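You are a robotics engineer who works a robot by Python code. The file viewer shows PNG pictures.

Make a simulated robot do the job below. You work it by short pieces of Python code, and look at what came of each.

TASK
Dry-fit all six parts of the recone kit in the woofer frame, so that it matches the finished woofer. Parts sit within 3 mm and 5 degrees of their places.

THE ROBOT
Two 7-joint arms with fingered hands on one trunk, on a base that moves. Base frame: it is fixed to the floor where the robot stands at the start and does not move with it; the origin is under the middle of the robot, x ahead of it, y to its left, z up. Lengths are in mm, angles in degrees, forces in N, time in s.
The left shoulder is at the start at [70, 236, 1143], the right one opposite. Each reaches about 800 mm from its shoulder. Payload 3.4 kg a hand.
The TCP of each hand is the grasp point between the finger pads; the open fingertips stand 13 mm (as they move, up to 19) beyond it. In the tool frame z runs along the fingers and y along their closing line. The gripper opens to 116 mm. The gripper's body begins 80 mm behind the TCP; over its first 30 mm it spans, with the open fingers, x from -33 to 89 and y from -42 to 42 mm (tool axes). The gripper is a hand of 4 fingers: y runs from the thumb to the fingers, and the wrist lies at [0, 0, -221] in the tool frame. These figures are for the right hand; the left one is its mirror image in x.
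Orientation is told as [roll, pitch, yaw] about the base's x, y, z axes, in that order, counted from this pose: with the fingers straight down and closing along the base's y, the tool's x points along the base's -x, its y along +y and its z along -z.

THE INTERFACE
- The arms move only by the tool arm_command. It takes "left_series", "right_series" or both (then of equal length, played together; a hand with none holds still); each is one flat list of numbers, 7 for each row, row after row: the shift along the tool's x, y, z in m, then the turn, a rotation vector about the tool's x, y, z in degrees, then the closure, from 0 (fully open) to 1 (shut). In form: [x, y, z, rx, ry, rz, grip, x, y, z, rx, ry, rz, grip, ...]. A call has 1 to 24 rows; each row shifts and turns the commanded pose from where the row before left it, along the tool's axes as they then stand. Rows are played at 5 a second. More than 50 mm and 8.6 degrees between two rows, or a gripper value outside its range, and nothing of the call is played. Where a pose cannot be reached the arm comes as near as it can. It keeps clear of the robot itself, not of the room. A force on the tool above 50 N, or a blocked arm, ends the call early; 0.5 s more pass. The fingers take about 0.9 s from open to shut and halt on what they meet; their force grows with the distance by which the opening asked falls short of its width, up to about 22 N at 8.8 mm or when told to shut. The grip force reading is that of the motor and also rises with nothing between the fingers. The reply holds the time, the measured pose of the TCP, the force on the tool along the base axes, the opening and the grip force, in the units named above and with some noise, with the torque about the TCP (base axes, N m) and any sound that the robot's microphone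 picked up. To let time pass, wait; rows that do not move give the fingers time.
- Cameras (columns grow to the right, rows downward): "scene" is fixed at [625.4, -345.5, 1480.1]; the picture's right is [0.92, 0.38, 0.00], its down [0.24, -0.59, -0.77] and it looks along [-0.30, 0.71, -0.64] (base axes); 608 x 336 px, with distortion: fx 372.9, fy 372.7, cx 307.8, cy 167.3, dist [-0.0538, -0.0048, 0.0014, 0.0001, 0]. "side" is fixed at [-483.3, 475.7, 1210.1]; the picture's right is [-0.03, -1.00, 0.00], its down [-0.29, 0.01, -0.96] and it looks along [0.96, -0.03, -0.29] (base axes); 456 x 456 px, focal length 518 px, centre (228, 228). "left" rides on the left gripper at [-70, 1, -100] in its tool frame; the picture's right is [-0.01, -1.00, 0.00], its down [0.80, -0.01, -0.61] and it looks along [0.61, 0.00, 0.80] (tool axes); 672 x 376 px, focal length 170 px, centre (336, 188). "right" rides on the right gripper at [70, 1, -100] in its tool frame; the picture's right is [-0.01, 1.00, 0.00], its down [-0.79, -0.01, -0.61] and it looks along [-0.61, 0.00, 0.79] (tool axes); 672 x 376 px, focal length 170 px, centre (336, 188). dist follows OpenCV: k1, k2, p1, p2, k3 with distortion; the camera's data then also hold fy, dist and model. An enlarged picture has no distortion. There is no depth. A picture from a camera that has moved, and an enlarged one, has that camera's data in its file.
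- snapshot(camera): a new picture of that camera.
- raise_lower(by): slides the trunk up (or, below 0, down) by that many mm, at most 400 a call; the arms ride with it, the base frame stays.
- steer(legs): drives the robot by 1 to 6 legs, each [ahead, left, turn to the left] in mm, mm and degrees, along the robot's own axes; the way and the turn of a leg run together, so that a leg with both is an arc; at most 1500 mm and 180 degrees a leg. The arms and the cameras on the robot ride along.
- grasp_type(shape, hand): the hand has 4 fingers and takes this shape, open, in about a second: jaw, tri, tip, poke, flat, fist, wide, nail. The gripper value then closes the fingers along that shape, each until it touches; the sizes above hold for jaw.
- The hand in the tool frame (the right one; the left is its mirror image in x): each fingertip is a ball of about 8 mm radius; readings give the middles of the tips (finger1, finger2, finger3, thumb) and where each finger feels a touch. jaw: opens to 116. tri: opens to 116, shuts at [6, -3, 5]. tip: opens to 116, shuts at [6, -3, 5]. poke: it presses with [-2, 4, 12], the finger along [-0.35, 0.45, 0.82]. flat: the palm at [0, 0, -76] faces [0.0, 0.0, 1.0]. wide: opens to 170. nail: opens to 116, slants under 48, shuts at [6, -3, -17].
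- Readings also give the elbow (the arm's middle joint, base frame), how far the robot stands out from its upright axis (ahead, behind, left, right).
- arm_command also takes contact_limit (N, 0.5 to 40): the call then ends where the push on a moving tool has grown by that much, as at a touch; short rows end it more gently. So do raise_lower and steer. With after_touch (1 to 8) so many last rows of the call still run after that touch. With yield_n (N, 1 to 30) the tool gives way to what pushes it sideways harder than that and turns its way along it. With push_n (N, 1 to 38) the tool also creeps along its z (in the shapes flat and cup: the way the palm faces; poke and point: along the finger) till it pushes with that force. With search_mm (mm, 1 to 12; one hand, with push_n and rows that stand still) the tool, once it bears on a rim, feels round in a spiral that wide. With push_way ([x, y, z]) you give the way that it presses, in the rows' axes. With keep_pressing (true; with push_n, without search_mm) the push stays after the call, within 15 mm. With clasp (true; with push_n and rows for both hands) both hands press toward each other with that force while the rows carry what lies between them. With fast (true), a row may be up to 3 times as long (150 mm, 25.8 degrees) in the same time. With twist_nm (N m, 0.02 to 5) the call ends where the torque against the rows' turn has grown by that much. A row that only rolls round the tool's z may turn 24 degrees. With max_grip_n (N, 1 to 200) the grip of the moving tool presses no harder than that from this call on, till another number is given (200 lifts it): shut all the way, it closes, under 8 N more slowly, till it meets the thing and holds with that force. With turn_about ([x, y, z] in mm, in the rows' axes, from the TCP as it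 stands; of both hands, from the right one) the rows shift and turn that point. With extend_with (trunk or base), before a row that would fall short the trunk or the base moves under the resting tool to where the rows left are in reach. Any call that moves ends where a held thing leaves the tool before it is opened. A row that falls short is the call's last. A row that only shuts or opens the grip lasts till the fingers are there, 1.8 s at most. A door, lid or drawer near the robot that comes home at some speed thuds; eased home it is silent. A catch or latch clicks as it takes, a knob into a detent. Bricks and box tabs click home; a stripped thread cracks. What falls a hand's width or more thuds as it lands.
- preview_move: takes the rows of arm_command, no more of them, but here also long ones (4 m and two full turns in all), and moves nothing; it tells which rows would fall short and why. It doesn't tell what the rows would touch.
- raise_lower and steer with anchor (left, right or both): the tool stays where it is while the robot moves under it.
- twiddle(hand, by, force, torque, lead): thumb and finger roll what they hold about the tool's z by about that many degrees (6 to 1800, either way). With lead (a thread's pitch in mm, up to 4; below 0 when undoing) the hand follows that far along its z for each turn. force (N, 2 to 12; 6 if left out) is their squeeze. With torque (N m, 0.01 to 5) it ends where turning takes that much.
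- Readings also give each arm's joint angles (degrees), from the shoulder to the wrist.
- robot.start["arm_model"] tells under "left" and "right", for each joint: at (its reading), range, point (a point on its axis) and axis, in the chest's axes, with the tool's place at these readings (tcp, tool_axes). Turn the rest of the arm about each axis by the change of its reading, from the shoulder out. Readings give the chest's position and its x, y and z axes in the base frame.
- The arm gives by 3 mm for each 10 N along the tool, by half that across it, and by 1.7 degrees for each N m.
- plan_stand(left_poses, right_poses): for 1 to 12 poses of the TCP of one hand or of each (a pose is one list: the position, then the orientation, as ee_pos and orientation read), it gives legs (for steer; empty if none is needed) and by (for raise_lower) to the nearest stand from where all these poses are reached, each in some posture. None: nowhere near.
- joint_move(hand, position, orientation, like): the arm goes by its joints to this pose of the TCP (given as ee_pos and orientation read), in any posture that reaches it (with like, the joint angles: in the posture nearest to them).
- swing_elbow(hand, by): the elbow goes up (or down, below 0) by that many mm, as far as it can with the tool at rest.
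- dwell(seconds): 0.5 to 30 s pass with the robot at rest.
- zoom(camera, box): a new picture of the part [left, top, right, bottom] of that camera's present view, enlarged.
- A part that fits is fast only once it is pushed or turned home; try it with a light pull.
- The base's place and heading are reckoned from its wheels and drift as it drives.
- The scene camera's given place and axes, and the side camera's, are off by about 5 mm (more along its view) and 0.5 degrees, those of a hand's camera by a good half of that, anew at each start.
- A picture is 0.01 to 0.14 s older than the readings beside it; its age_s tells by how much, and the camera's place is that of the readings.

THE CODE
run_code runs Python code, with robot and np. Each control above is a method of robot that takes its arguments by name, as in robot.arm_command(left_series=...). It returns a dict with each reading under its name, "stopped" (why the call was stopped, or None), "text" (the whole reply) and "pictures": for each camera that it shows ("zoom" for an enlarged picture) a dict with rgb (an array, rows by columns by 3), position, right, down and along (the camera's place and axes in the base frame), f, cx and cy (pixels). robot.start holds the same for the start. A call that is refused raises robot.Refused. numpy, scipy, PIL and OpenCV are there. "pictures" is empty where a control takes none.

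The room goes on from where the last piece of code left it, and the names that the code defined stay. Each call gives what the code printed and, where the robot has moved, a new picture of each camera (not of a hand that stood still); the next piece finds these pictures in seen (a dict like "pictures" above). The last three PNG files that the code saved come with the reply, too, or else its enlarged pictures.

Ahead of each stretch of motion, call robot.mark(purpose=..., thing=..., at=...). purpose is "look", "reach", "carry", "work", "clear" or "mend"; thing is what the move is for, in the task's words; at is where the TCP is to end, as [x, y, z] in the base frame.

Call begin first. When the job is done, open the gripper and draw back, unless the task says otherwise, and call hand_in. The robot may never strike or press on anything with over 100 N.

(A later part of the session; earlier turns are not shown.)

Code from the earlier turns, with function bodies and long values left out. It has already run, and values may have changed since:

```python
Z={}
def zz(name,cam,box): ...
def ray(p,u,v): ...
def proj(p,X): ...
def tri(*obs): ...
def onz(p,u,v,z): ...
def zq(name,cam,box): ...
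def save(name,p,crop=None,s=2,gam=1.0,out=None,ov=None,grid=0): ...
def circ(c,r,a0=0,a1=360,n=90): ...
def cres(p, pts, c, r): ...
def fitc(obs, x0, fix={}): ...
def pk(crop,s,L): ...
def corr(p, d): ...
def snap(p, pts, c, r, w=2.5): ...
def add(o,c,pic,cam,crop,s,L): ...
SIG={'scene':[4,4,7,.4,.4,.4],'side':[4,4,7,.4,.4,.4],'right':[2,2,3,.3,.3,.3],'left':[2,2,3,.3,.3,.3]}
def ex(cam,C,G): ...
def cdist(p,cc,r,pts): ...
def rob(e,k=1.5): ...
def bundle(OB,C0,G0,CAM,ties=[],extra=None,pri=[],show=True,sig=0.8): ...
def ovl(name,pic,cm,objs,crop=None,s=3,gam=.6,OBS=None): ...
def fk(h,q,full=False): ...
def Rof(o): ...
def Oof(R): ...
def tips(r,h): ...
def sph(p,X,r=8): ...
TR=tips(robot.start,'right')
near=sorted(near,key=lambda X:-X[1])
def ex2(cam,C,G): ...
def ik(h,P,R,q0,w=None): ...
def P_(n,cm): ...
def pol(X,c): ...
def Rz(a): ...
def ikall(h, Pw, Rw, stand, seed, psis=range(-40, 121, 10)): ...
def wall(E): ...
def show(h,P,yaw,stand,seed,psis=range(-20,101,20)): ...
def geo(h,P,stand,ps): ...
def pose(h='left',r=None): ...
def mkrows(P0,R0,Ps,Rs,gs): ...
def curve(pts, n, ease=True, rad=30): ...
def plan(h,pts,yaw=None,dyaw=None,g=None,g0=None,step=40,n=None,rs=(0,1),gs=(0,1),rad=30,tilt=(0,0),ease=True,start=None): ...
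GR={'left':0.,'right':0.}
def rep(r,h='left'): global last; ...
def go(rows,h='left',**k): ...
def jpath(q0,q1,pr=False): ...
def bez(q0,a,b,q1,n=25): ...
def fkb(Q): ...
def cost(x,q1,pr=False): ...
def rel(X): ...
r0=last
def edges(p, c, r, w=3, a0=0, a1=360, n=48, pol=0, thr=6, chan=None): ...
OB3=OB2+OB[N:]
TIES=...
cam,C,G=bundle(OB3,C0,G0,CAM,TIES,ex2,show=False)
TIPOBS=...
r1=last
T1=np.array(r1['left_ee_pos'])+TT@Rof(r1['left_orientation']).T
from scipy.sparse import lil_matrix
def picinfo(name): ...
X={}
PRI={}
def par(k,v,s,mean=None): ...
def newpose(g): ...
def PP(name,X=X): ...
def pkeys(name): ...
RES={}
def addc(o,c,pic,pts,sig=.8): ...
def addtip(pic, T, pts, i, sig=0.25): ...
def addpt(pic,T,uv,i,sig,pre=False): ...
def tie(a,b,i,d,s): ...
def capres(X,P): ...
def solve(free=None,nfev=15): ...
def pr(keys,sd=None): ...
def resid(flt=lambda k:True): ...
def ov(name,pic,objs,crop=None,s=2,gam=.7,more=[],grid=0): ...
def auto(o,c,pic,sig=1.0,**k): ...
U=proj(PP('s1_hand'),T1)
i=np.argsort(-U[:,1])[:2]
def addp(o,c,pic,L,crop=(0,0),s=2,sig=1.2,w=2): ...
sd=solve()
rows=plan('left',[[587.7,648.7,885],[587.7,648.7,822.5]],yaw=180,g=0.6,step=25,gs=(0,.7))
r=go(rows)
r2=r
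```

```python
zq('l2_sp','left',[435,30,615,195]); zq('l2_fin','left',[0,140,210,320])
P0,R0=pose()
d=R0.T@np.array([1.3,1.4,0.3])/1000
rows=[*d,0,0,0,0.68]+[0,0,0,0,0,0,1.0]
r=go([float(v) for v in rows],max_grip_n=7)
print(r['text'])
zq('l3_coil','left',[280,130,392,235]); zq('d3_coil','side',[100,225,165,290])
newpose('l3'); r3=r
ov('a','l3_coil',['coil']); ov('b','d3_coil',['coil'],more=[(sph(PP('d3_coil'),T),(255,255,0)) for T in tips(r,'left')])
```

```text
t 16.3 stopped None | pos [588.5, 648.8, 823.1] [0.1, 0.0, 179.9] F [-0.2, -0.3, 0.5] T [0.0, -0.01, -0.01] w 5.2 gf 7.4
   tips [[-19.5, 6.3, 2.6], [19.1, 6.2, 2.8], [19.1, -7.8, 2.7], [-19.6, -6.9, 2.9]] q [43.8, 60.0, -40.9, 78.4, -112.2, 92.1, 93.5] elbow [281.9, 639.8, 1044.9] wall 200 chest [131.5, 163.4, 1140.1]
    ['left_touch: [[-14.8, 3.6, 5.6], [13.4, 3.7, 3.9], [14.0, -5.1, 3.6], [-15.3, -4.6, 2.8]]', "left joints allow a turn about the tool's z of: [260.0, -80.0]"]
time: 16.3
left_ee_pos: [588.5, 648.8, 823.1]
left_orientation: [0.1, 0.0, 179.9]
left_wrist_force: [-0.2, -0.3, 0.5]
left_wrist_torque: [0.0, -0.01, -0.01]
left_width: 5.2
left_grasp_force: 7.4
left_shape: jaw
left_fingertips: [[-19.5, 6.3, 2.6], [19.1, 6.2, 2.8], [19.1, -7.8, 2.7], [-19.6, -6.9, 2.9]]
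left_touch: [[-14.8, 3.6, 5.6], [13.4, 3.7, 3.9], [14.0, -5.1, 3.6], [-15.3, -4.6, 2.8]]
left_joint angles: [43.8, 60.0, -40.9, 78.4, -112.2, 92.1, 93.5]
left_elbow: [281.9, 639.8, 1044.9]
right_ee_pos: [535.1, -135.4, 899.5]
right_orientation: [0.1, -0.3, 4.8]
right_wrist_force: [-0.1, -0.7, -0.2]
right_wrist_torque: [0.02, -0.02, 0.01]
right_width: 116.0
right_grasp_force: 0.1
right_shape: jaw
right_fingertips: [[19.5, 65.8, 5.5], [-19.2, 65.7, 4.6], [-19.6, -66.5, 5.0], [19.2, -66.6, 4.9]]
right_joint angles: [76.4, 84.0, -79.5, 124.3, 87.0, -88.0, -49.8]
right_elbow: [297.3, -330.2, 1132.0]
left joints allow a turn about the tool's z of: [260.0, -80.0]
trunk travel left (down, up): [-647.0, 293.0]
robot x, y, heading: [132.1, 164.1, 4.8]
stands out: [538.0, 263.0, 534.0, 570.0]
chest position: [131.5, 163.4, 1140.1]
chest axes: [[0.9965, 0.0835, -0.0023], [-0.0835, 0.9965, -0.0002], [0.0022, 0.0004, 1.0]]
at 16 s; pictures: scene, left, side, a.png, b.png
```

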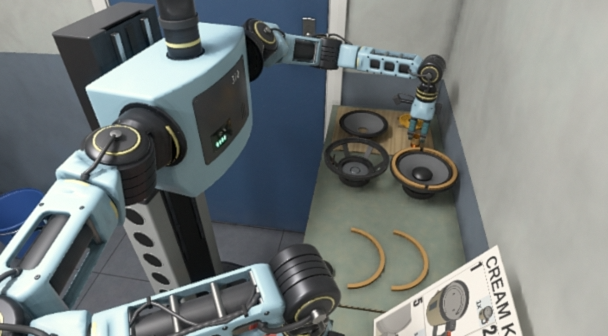

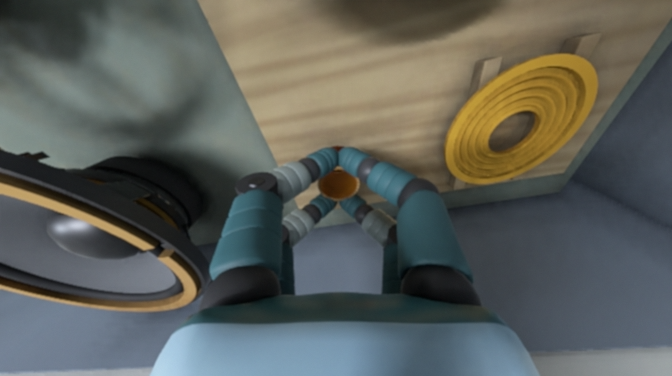

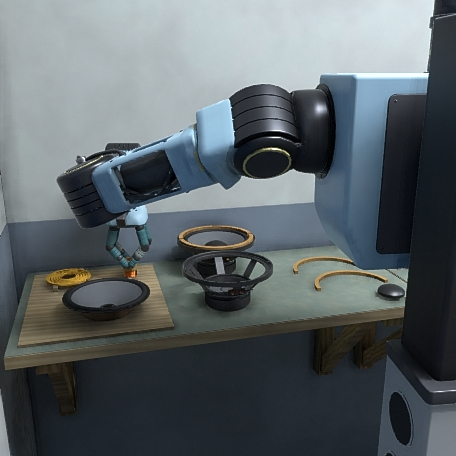

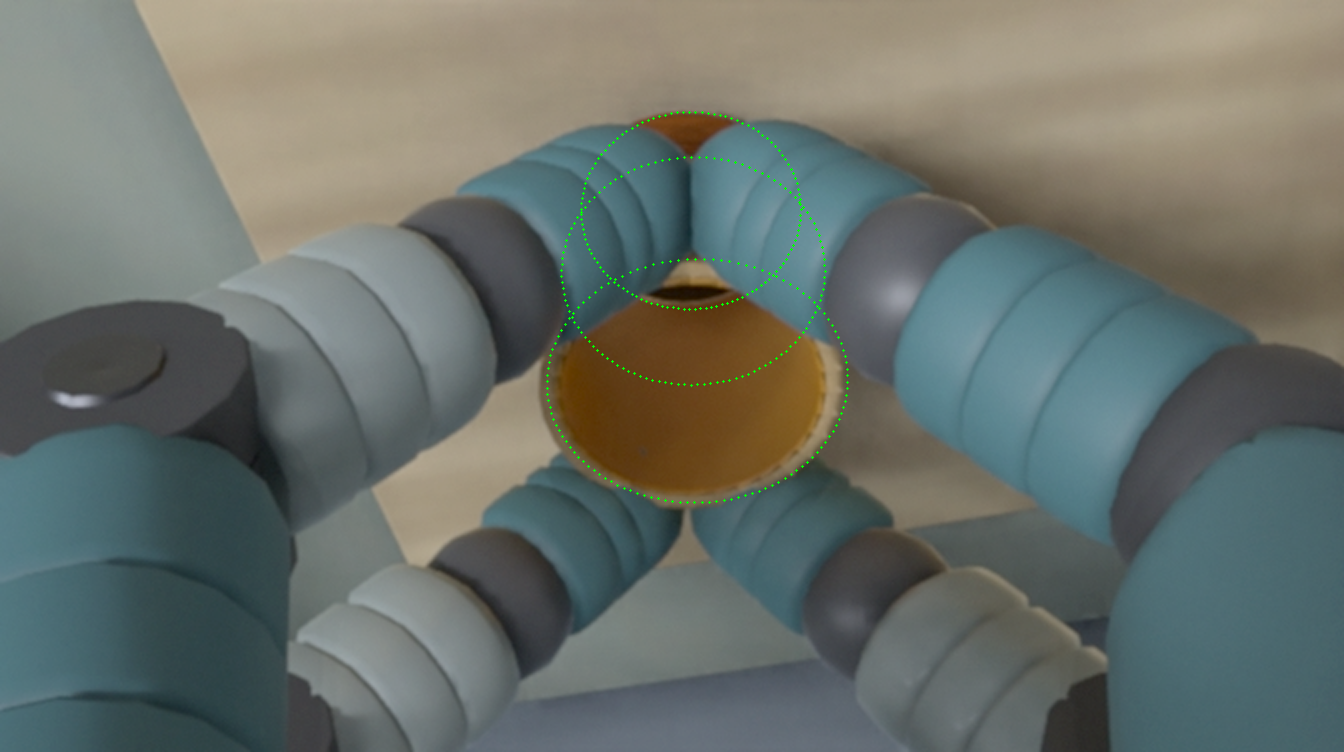

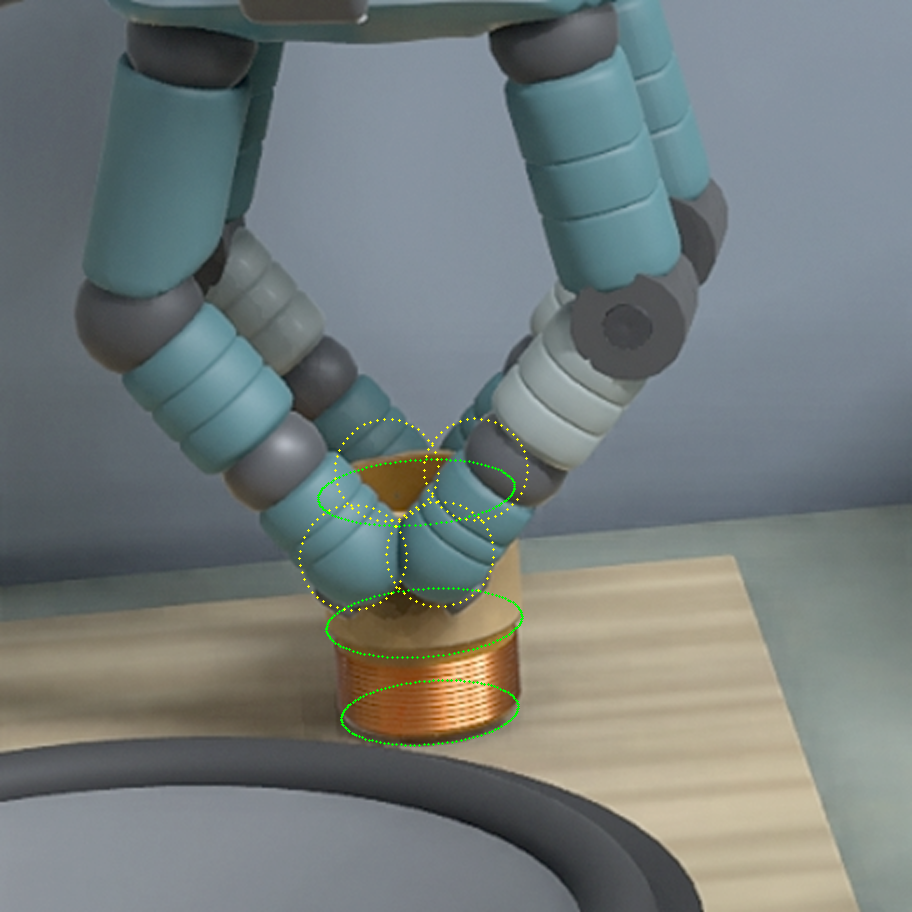

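```python
F=X['frame'].copy()
robot.mark(purpose='carry',thing='voice coil',at=[F[0],F[1],830])
P0,_=pose()
rows=plan('left',[[P0[0],P0[1],925],[F[0],F[1],925],[F[0],F[1],856]],yaw=140,step=26,rs=(.15,.8),rad=40)
print(len(rows)//7, robot.preview_move(left_series=rows)['text'])
r=go(rows); r4=r
zq('l4_coil','left',[280,120,392,235]); zq('l4_frame','left',[200,10,472,200]); zq('d4_coil','side',[195,245,260,310]); zq('s4_coil','scene',[335,145,375,185]); newpose('l4')
ov('a','l4_frame',['frame']); ov('b','d4_coil',['frame']); ov('c','s4_coil',['frame'])
```

```text
17 every row is in reach
left fingertips at the last pose, as now bent (base frame): [[436.0, 447.0, 853.0], [465.0, 423.0, 853.0], [474.0, 433.0, 853.0], [444.0, 457.0, 853.0]]
t 20.3 stopped None | pos [454.5, 437.8, 857.1] [-0.2, 0.0, 139.9] F [-0.3, 0.0, 0.4] T [0.04, 0.01, 0.0] w 4.2 gf 6.8
   tips [[-18.5, 5.1, 3.3], [19.4, 5.9, 3.6], [19.6, -7.1, 2.9], [-19.1, -5.6, 3.0]] q [34.5, 68.4, -44.4, 133.4, -108.5, 96.5, 101.4] elbow [243.2, 658.4, 1056.2] wall 173 chest [131.0, 162.9, 1140.1]
    ['left_touch: [[-15.3, 4.2, 5.9], [13.5, 2.1, 3.4], [14.2, -4.8, 2.6], [-16.0, -3.6, 2.2]]', "left joints allow a turn about the tool's z of: [270.0, -80.0]"]
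at 20 s; pictures: scene, left, side, a.png, b.png, c.png
```

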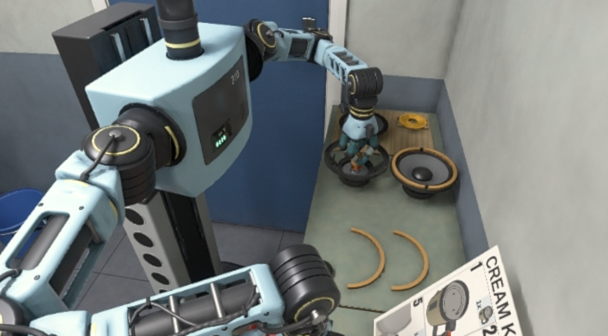

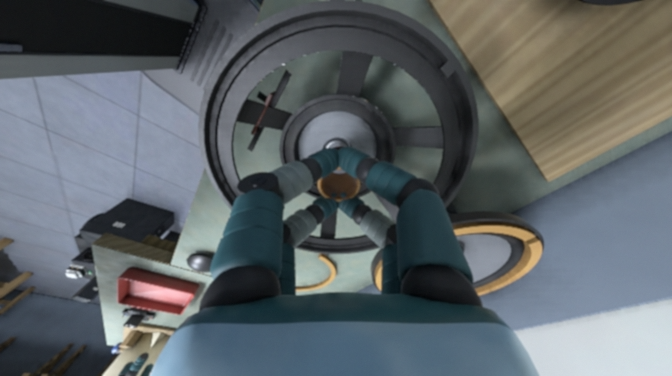

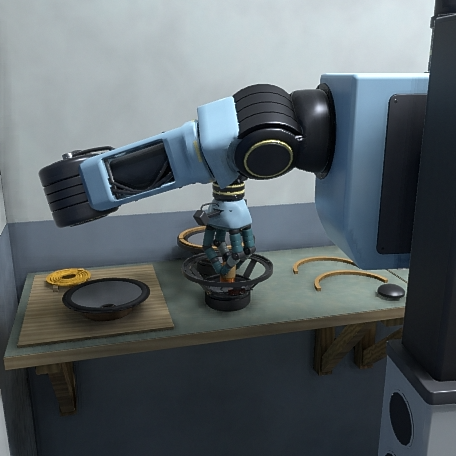

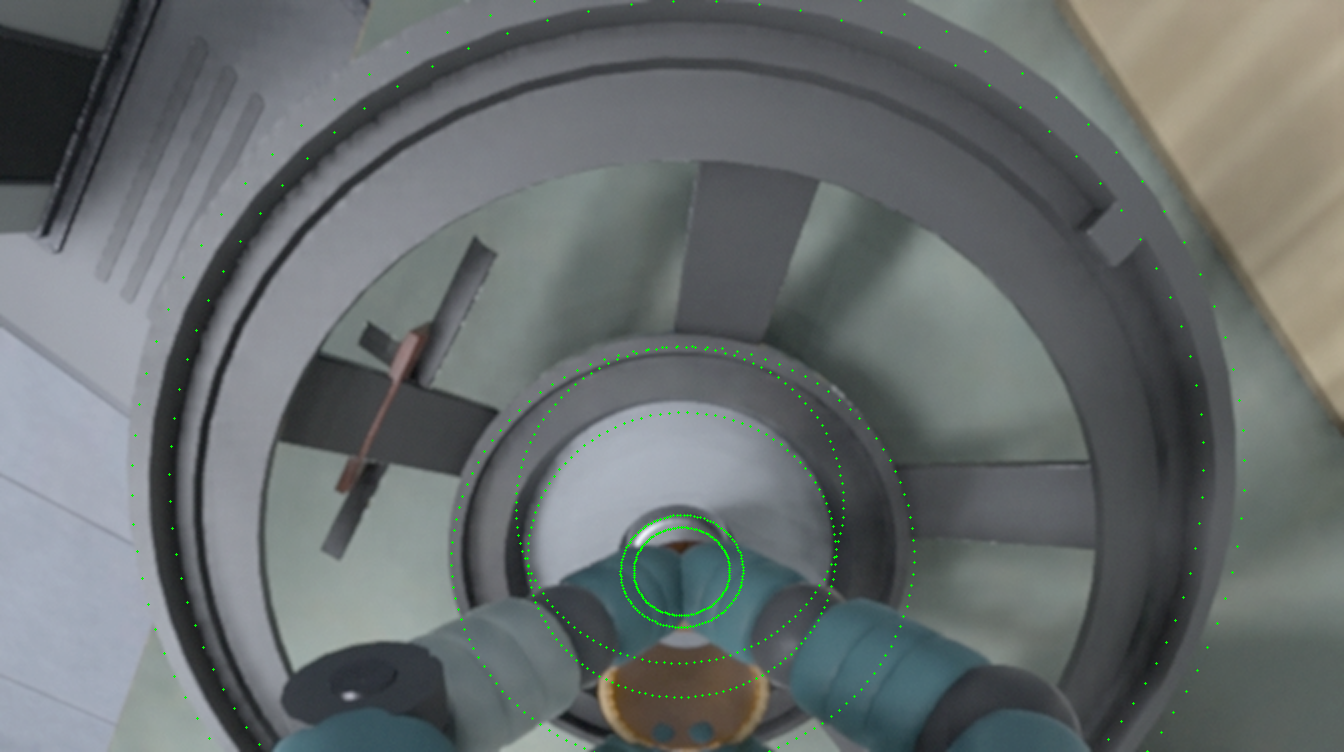

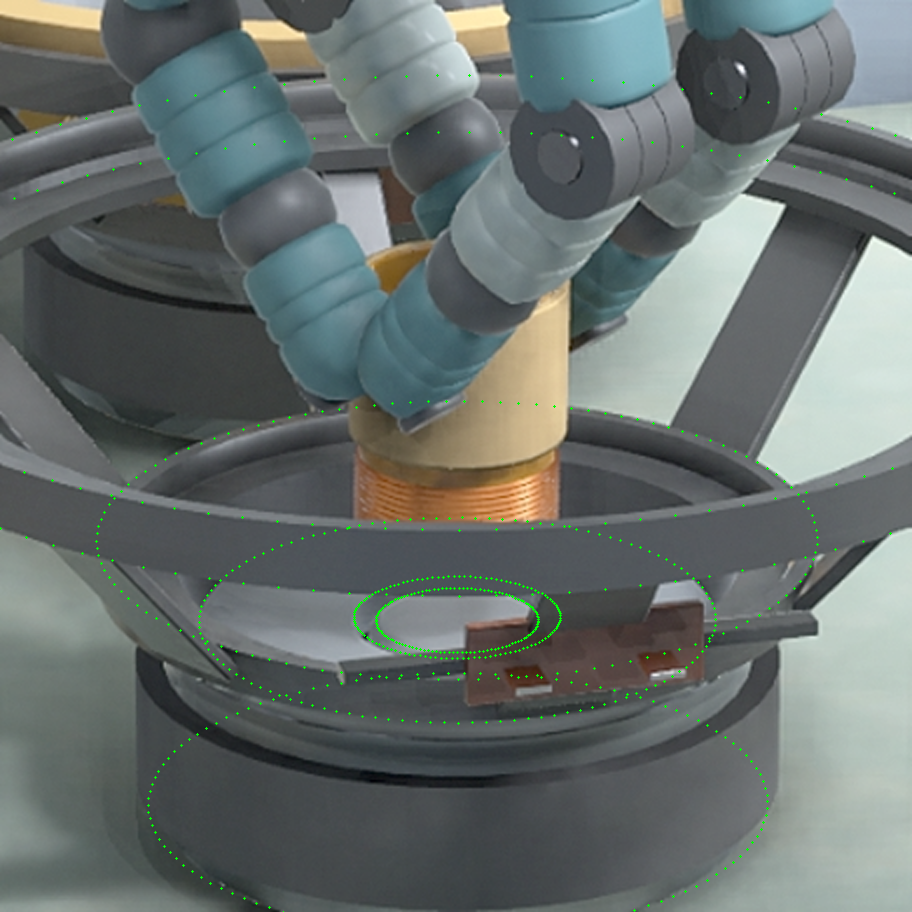

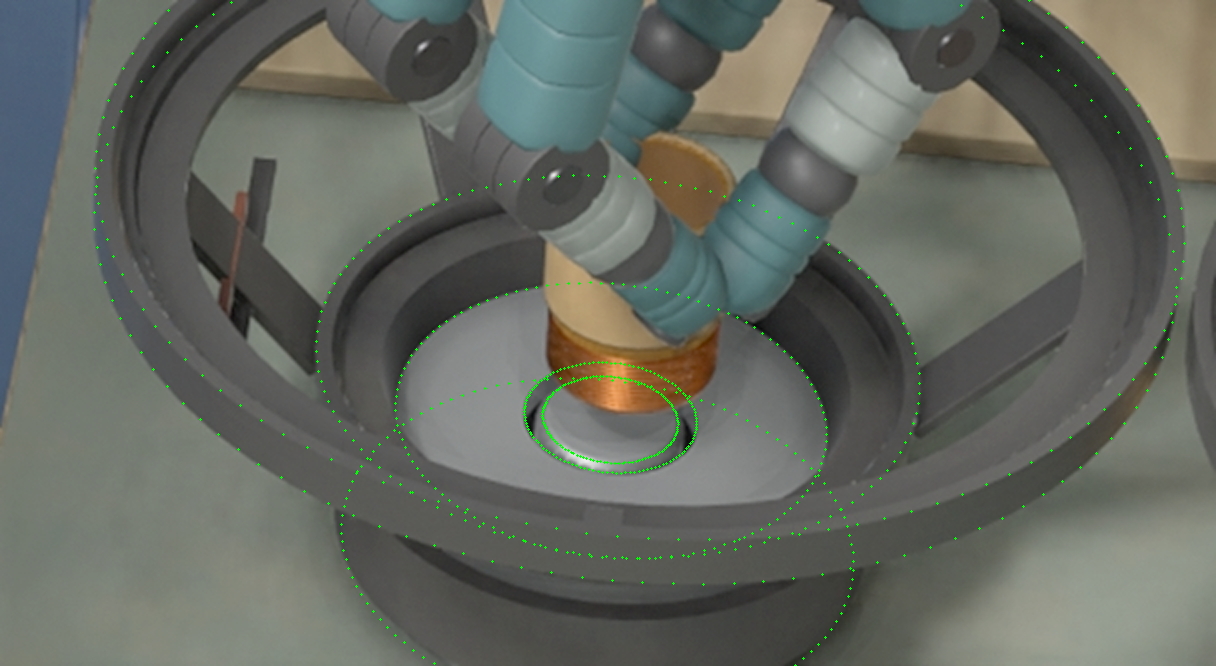

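```python
par('cA',F,[20,20]); par(('cA','collar'),[837,15],[10,.05]); par(('cA','top'),[858.7,15],[10,.05]); par(('cA','bot'),[822,13.9],[10,.3])
tie(('cA','top'),('cA','collar'),0,21.65,.2); tie(('cA','collar'),('cA','bot'),0,15.0,.3)
addp('cA','collar','d4_coil',[(365,450),(400,463),(460,468),(520,461),(555,447)],w=1.5)
addp('cA','top','d4_coil',[(380,252),(420,241),(560,290)],w=1.5)
addp('cA','collar','s4_coil',[(553,308),(580,333),(620,347),(660,347)],w=1.5)
addp('cA','bot','s4_coil',[(552,372),(580,399),(630,413),(680,407),(708,388)],w=1.5)
addp('cA','top','s4_coil',[(660,133),(700,146),(730,178)],w=1.5)
ov('b','l4_coil',['cA'])
addp('frame','splip','l4_frame',[(680,334),(560,365),(478,450),(449,545),(800,368),(880,445),(911,545)])
addp('frame','gap','l4_frame',[(680,506),(640,518),(720,519)],w=1.5)
addp('frame','rim','l4_frame',[(129,480),(170,270),(1236,440),(1185,220),(1050,72),(1190,640),(185,700)])
addp('frame','plate','l4_frame',[(527,550),(560,462),(800,464),(832,550)])
sd=solve(['cA',('cA','collar'),('cA','top'),('cA','bot')]); pr(['frame','cA',('cA','collar'),('cA','top'),('cA','bot')],sd)
sd=solve(); pr(['scene','side','left','D','rtip','l0','l1','l4','frame','cA',('cA','collar'),('cA','bot'),('frame','gap')],sd)
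resid(lambda k:k[0]=='c' and k[3][1]=='4')
ov('a','l4_frame',['frame']); ov('b','l4_coil',['cA']); ov('c','s4_coil',['cA'])
```

```text
frame [454.05, 439.61] 
cA [455.91, 439.89] +-[0.24, 0.24]
('cA', 'collar') [837.17, 15.01] +-[0.17, 0.05]
('cA', 'top') [858.89, 14.99] +-[0.21, 0.05]
('cA', 'bot') [822.3, 13.74] +-[0.29, 0.23]
scene [1.19, 2.36, 3.4, -0.16, 0.6, 0.22] +-[1.39, 0.93, 1.64, 0.05, 0.08, 0.06]
side [2.24, -1.53, 2.01, 0.17, -0.09, 0.18] +-[1.16, 0.77, 1.51, 0.05, 0.08, 0.06]
left [-1.55, -1.95, 0.14, 0.07, 0.14, 0.11] +-[0.27, 0.35, 0.21, 0.13, 0.09, 0.06]
D [-2.06, -3.74, -0.03] +-[0.67, 0.61, 0.14]
rtip [7.43] +-[0.14]
l0 [0.12, -0.16, 0.31, 0.06, 0.14, 0.09] +-[0.33, 0.32, 0.3, 0.11, 0.1, 0.08]
l1 [0.15, -0.02, -0.31, 0.09, -0.02, 0.13] +-[0.31, 0.3, 0.29, 0.1, 0.1, 0.09]
l4 [0.17, 0.56, -0.26, -0.14, 0.07, 0.02] +-[0.31, 0.31, 0.28, 0.11, 0.11, 0.12]
frame [452.83, 439.86] +-[0.39, 0.41]
cA [454.7, 440.16] +-[0.46, 0.48]
('cA', 'collar') [836.59, 15.01] +-[0.42, 0.05]
('cA', 'bot') [821.72, 13.75] +-[0.48, 0.23]
('frame', 'gap') [809.06, 14.37] +-[0.45, 0.1]
Traceback (most recent call last):
  File "code32", line 16, in <module>
    resid(lambda k:k[0]=='c' and k[3][1]=='4')
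    ~~~~~^^^^^^^^^^^^^^^^^^^^^^^^^^^^^^^^^^^^^
  File "code27", line 83, in resid
    print([(k[1:] if k[0]=='c' else k,round(float(np.sqrt(np.mean(v[1](X,PP)**2))),1)) for k,v in RES.items() if flt(k)])
                                                                                                                 ~~~^^^
  File "code32", line 16, in <lambda>
    resid(lambda k:k[0]=='c' and k[3][1]=='4')
                                 ~~~~^^^
IndexError: string index out of range
at 20 s; pictures: b.png
```

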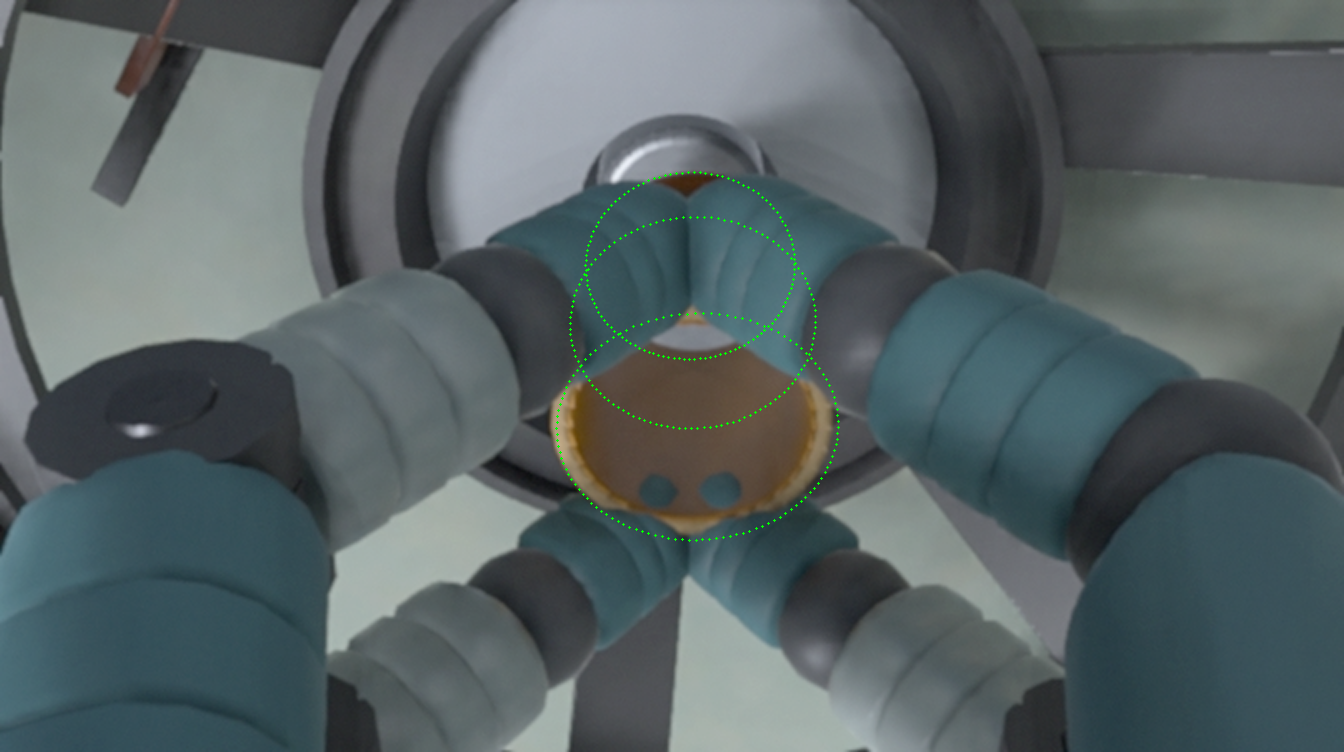

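```python
def resid(flt=lambda k:True):
    print([(k[1:],round(float(np.sqrt(np.mean(v[1](X,PP)**2))),1)) for k,v in RES.items() if isinstance(k,tuple) and k[0]=='c' and flt(k)])
for rr_,nm in((r0,'l0_gap'),(r1,'l1_coil'),(r2,'l2_coil'),(r3,'l3_coil'),(r4,'l4_coil')):
    P0,R0=pose(r=rr_); print(R0.T@(Z[nm]['position']-P0))
def steps(L,g=None):
    # L: list of base-frame shifts (mm) -> rows without a turn
    _,R0=pose(); out=[]
    for i,d in enumerate(L): out+=list(R0.T@np.array(d,float)/1000)+[0,0,0,GR['left'] if g is None else (g[i] if hasattr(g,'__len__') else g)]
    return [float(v) for v in out]
e=X['frame']-X['cA']; print(e)
r=go(steps([[e[0],e[1],-4]]+[[0,0,-4]]+[[0,0,-3]]*7),contact_limit=3); r5=r
zq('d5_coil','side',[195,245,260,310]); zq('s5_coil','scene',[335,145,375,185]); zq('l5_coil','left',[280,110,392,225]); newpose('l5')
ov('a','l5_coil',['frame']); ov('b','d5_coil',[('frame','gap')]); ov('c','s5_coil',[('frame','gap')])
```

```text
[ -70.3    0.9 -100. ]
[-70.1   1.5 -99.3]
[ -69.1    1.7 -101.2]
[ -71.     2.  -100.3]
[-70.8   1.1 -98.1]
[-1.9 -0.3]
t 22.7 stopped stopped in row 9 (left hand): the force on the tool changed by as much as was asked; the commanded pose now lies on the row's line, as far along as the tool got | pos [453.0, 439.4, 830.9] [-0.2, 0.0, 139.9] F [2.1, -1.2, 0.4] T [-0.03, -0.03, -0.02] w 4.2 gf 6.7
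   tips [[-18.5, 5.1, 3.3], [19.4, 5.9, 3.6], [19.6, -7.1, 2.9], [-19.1, -5.6, 3.0]] q [31.4, 68.7, -46.5, 132.4, -112.4, 92.7, 100.6] elbow [238.5, 656.5, 1049.3] wall 174 chest [131.6, 162.7, 1139.7]
    ['left_touch: [[-15.7, 3.3, 5.5], [13.7, 3.0, 3.3], [14.3, -4.5, 3.6], [-16.3, -2.9, 2.5]]', "left joints allow a turn about the tool's z of: [270.0, -80.0]", "stopped in row 9 (left hand): the force on the tool changed by as much as was asked; the commanded pose now lies on the row's line, as far along as the tool got"]
at 23 s; pictures: scene, left, side, a.png, b.png, c.png
```

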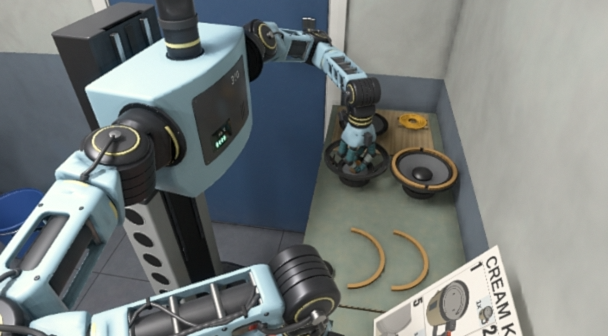

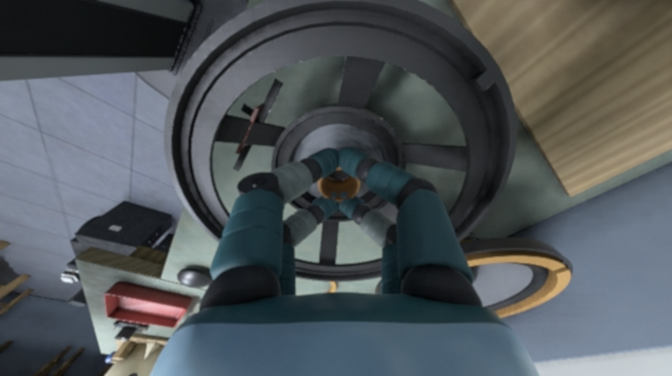

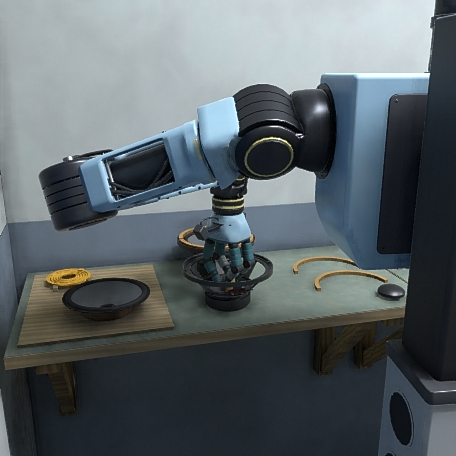

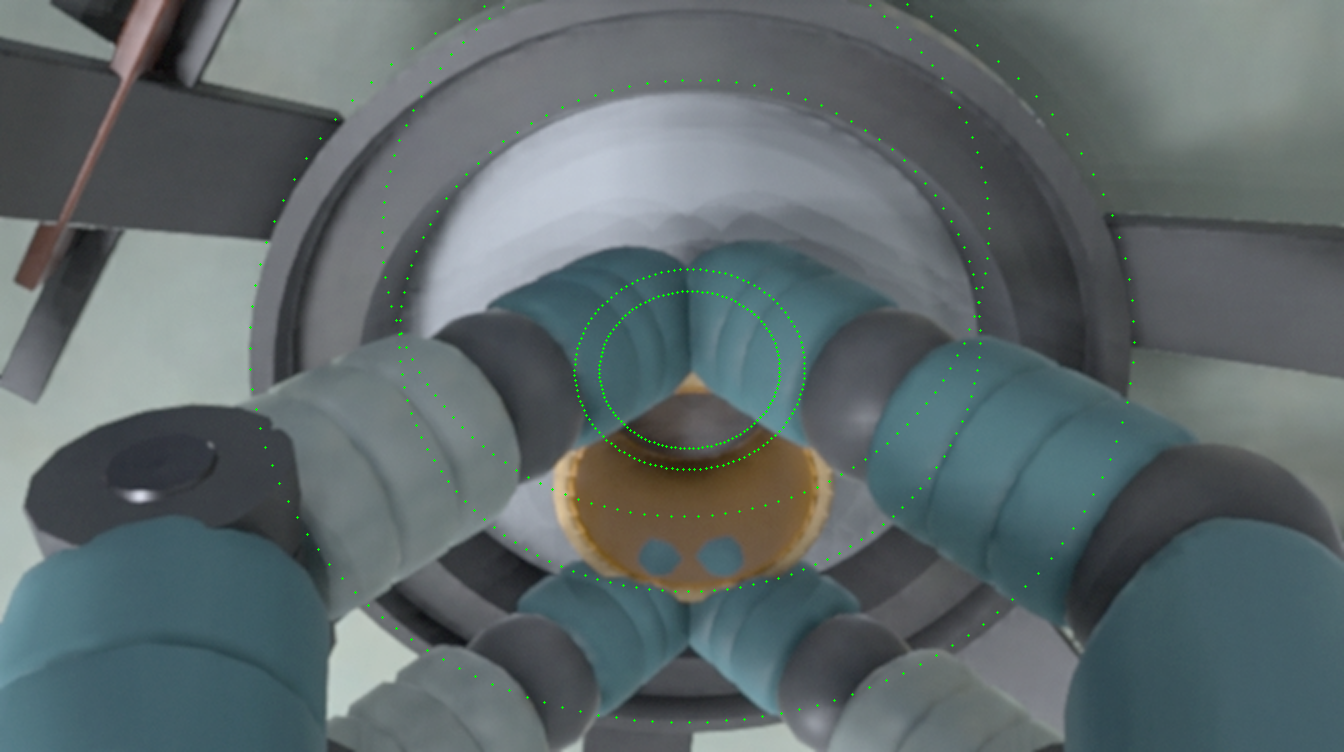

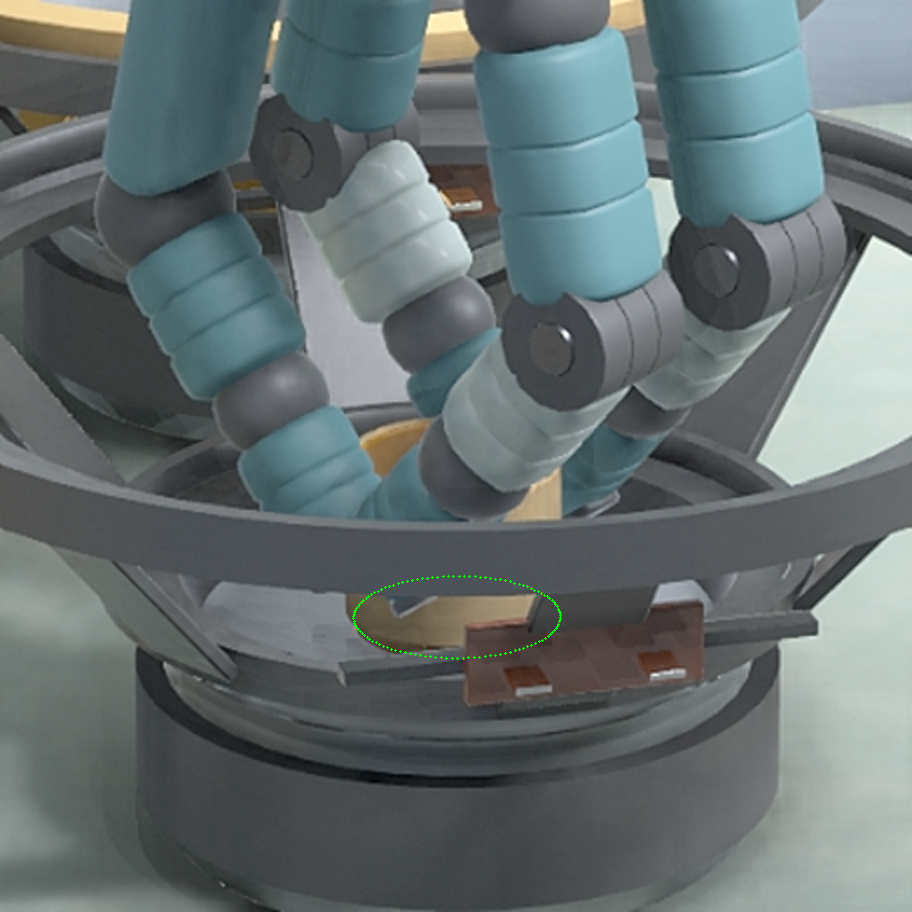

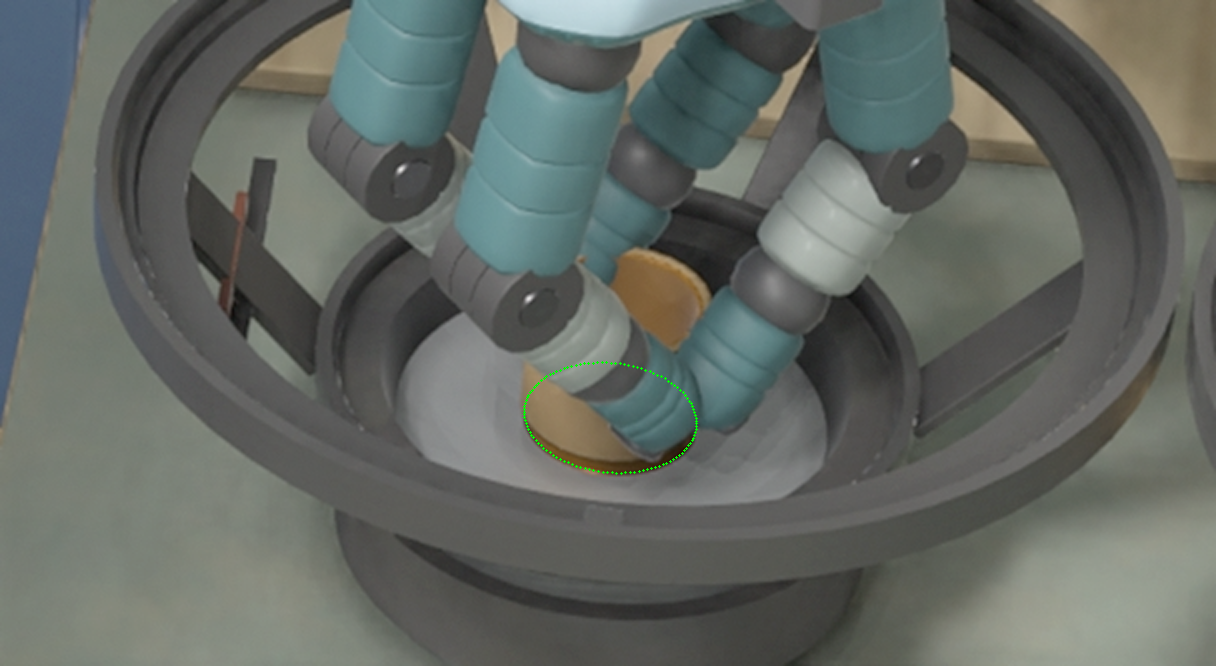

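```python
r=go(steps([[0.5,-0.4,-1.2],[0,0,-1.2],[0,0,-0.8]]),contact_limit=3)
zq('s6_coil','scene',[335,145,375,185]); zq('d6_coil','side',[195,245,260,310])
ov('b','d6_coil',[]); ov('c','s6_coil',[])
```

```text
t 23.9 stopped stopped in row 3 (left hand): the force on the tool changed by as much as was asked; the commanded pose now lies on the row's line, as far along as the tool got | pos [452.9, 439.3, 830.8] [-0.2, 0.0, 139.9] F [1.5, -0.6, 1.0] T [-0.01, -0.01, -0.03] w 4.2 gf 7.4
   tips [[-18.5, 5.1, 3.3], [19.4, 5.9, 3.6], [19.6, -7.1, 2.9], [-19.1, -5.6, 3.0]] q [31.3, 68.7, -46.5, 132.4, -112.4, 92.7, 100.6] elbow [237.6, 657.4, 1048.6] wall 173 chest [131.5, 162.7, 1139.7]
    ['left_touch: [[-15.2, 3.0, 4.5], [14.6, 3.2, 2.8], [14.5, -5.1, 2.4], [-16.2, -2.8, 2.2]]', "left joints allow a turn about the tool's z of: [270.0, -80.0]", "stopped in row 3 (left hand): the force on the tool changed by as much as was asked; the commanded pose now lies on the row's line, as far along as the tool got"]
at 24 s; pictures: scene, side, b.png, c.png
```

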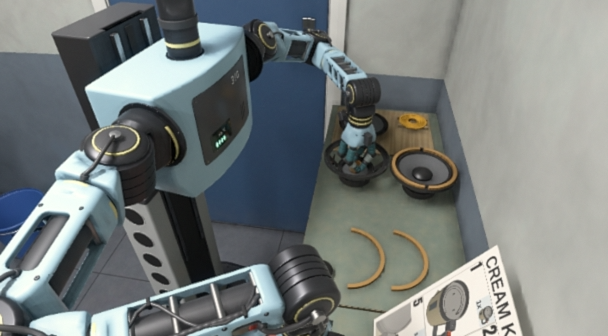

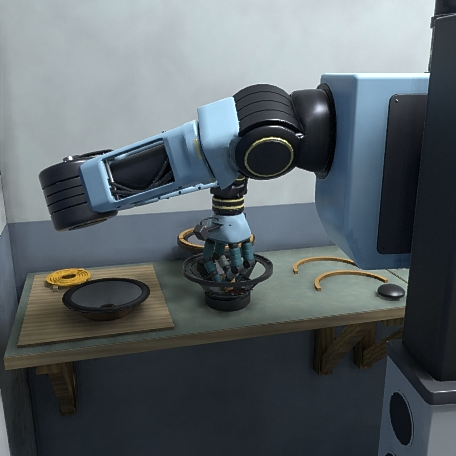

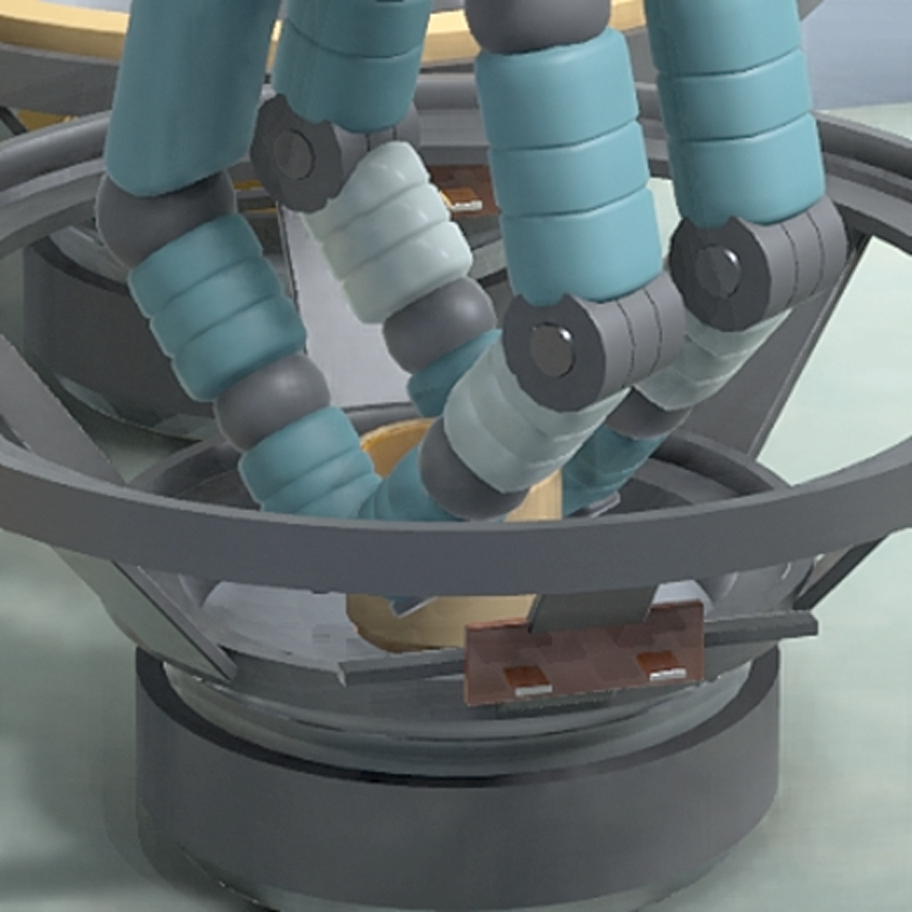

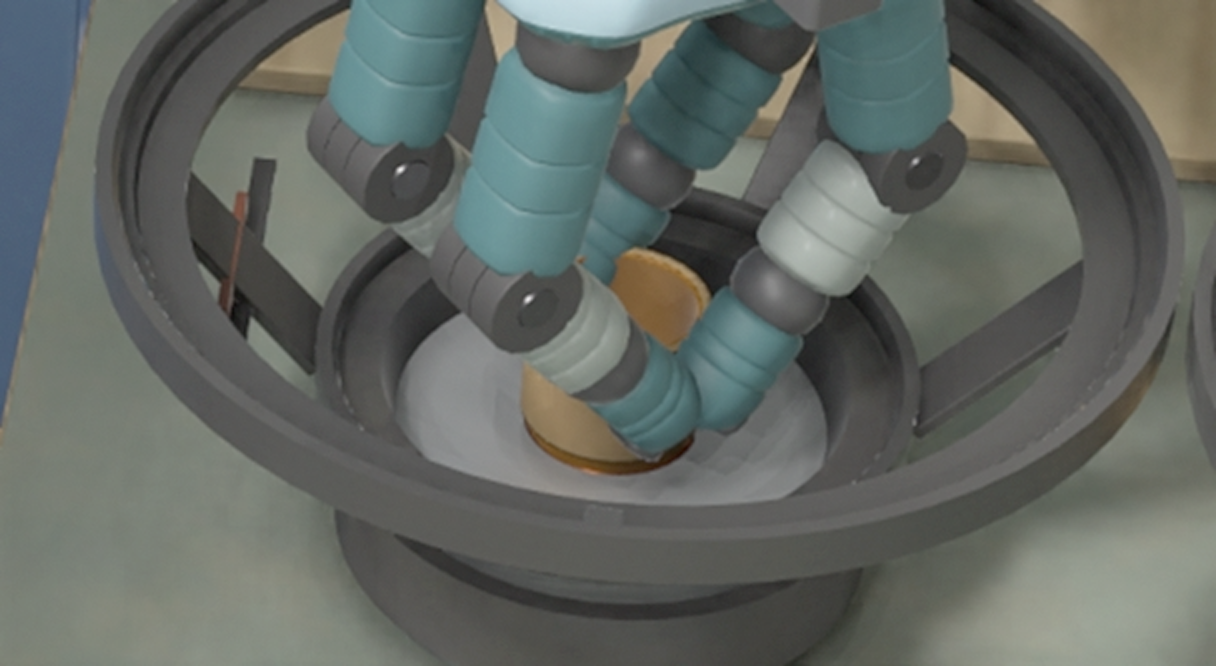

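```python
robot.mark(purpose='clear',thing='voice coil',at=[453,439,900])
r=go(steps([[0,0,0],[0,0,0]],g=[0.85,0.78]))
zq('s7_coil','scene',[335,145,375,185])
S=X['spider'].copy(); print(S,X['spider','out'],X['spider','low'])
robot.mark(purpose='reach',thing='spider',at=[S[0],S[1],806])
P0,_=pose()
rows=plan('left',[[P0[0],P0[1],905],[S[0],S[1],885],[S[0],S[1],807]],yaw=193,g=0.03,step=28,rs=(.15,.8),gs=(.15,.7),rad=35)
pv=robot.preview_move(left_series=rows)['text']; print(len(rows)//7,pv)
if pv.startswith('every'):
    r=go(rows); r8=r
    zq('l8_sp','left',[215,80,457,260]); zq('d8_sp','side',[25,240,115,310]); zq('s8_sp','scene',[388,100,438,140]); zq('s8_coil','scene',[335,145,375,185]); zq('d8_coil','side',[195,245,260,310]); newpose('l8')
    ov('a','l8_sp',['spider']); ov('b','d8_sp',['spider'],more=[(sph(PP('d8_sp'),T),(255,255,0)) for T in tips(r,'left')]); ov('c','s8_coil',[('frame','gap')])
```

```text
t 25.2 stopped None | pos [453.2, 440.7, 831.2] [-0.2, 0.0, 139.9] F [0.3, -0.8, -0.9] T [0.01, 0.0, -0.01] w 25.1 gf 0.0
   tips [[-19.0, 19.9, 5.0], [18.4, 21.1, 5.3], [18.8, -19.8, 5.5], [-19.0, -21.1, 5.1]] q [31.4, 68.7, -46.5, 132.2, -112.4, 92.7, 100.5] elbow [237.6, 657.4, 1048.6] wall 173 chest [131.4, 163.1, 1139.7]
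    ['left_mean force: [0.37, -0.51, 0.71]', "left joints allow a turn about the tool's z of: [270.0, -80.0]"]
[558.7 776. ] [799.1  45.4] [796.2  45.4]
19 every row is in reach
left fingertips at the last pose, as now bent (base frame): [[544.0, 751.0, 802.0], [581.0, 758.0, 802.0], [572.0, 798.0, 802.0], [535.0, 790.0, 802.0]]
t 29.6 stopped None | pos [557.0, 775.2, 807.2] [-0.2, -0.1, -166.7] F [0.2, 0.7, 1.0] T [-0.06, 0.0, 0.0] w 113.9 gf 0.1
   tips [[-19.5, 64.1, 5.4], [19.1, 64.5, 4.1], [18.5, -64.6, 5.3], [-18.8, -64.2, 4.9]] q [46.5, 60.8, -38.5, 53.6, -112.8, 87.5, 82.5] elbow [280.3, 641.6, 1053.1] wall 198 chest [131.4, 163.5, 1141.1]
    ["left joints allow a turn about the tool's z of: [250.0, -90.0]"]
at 30 s; pictures: scene, left, side, a.png, b.png, c.png
```

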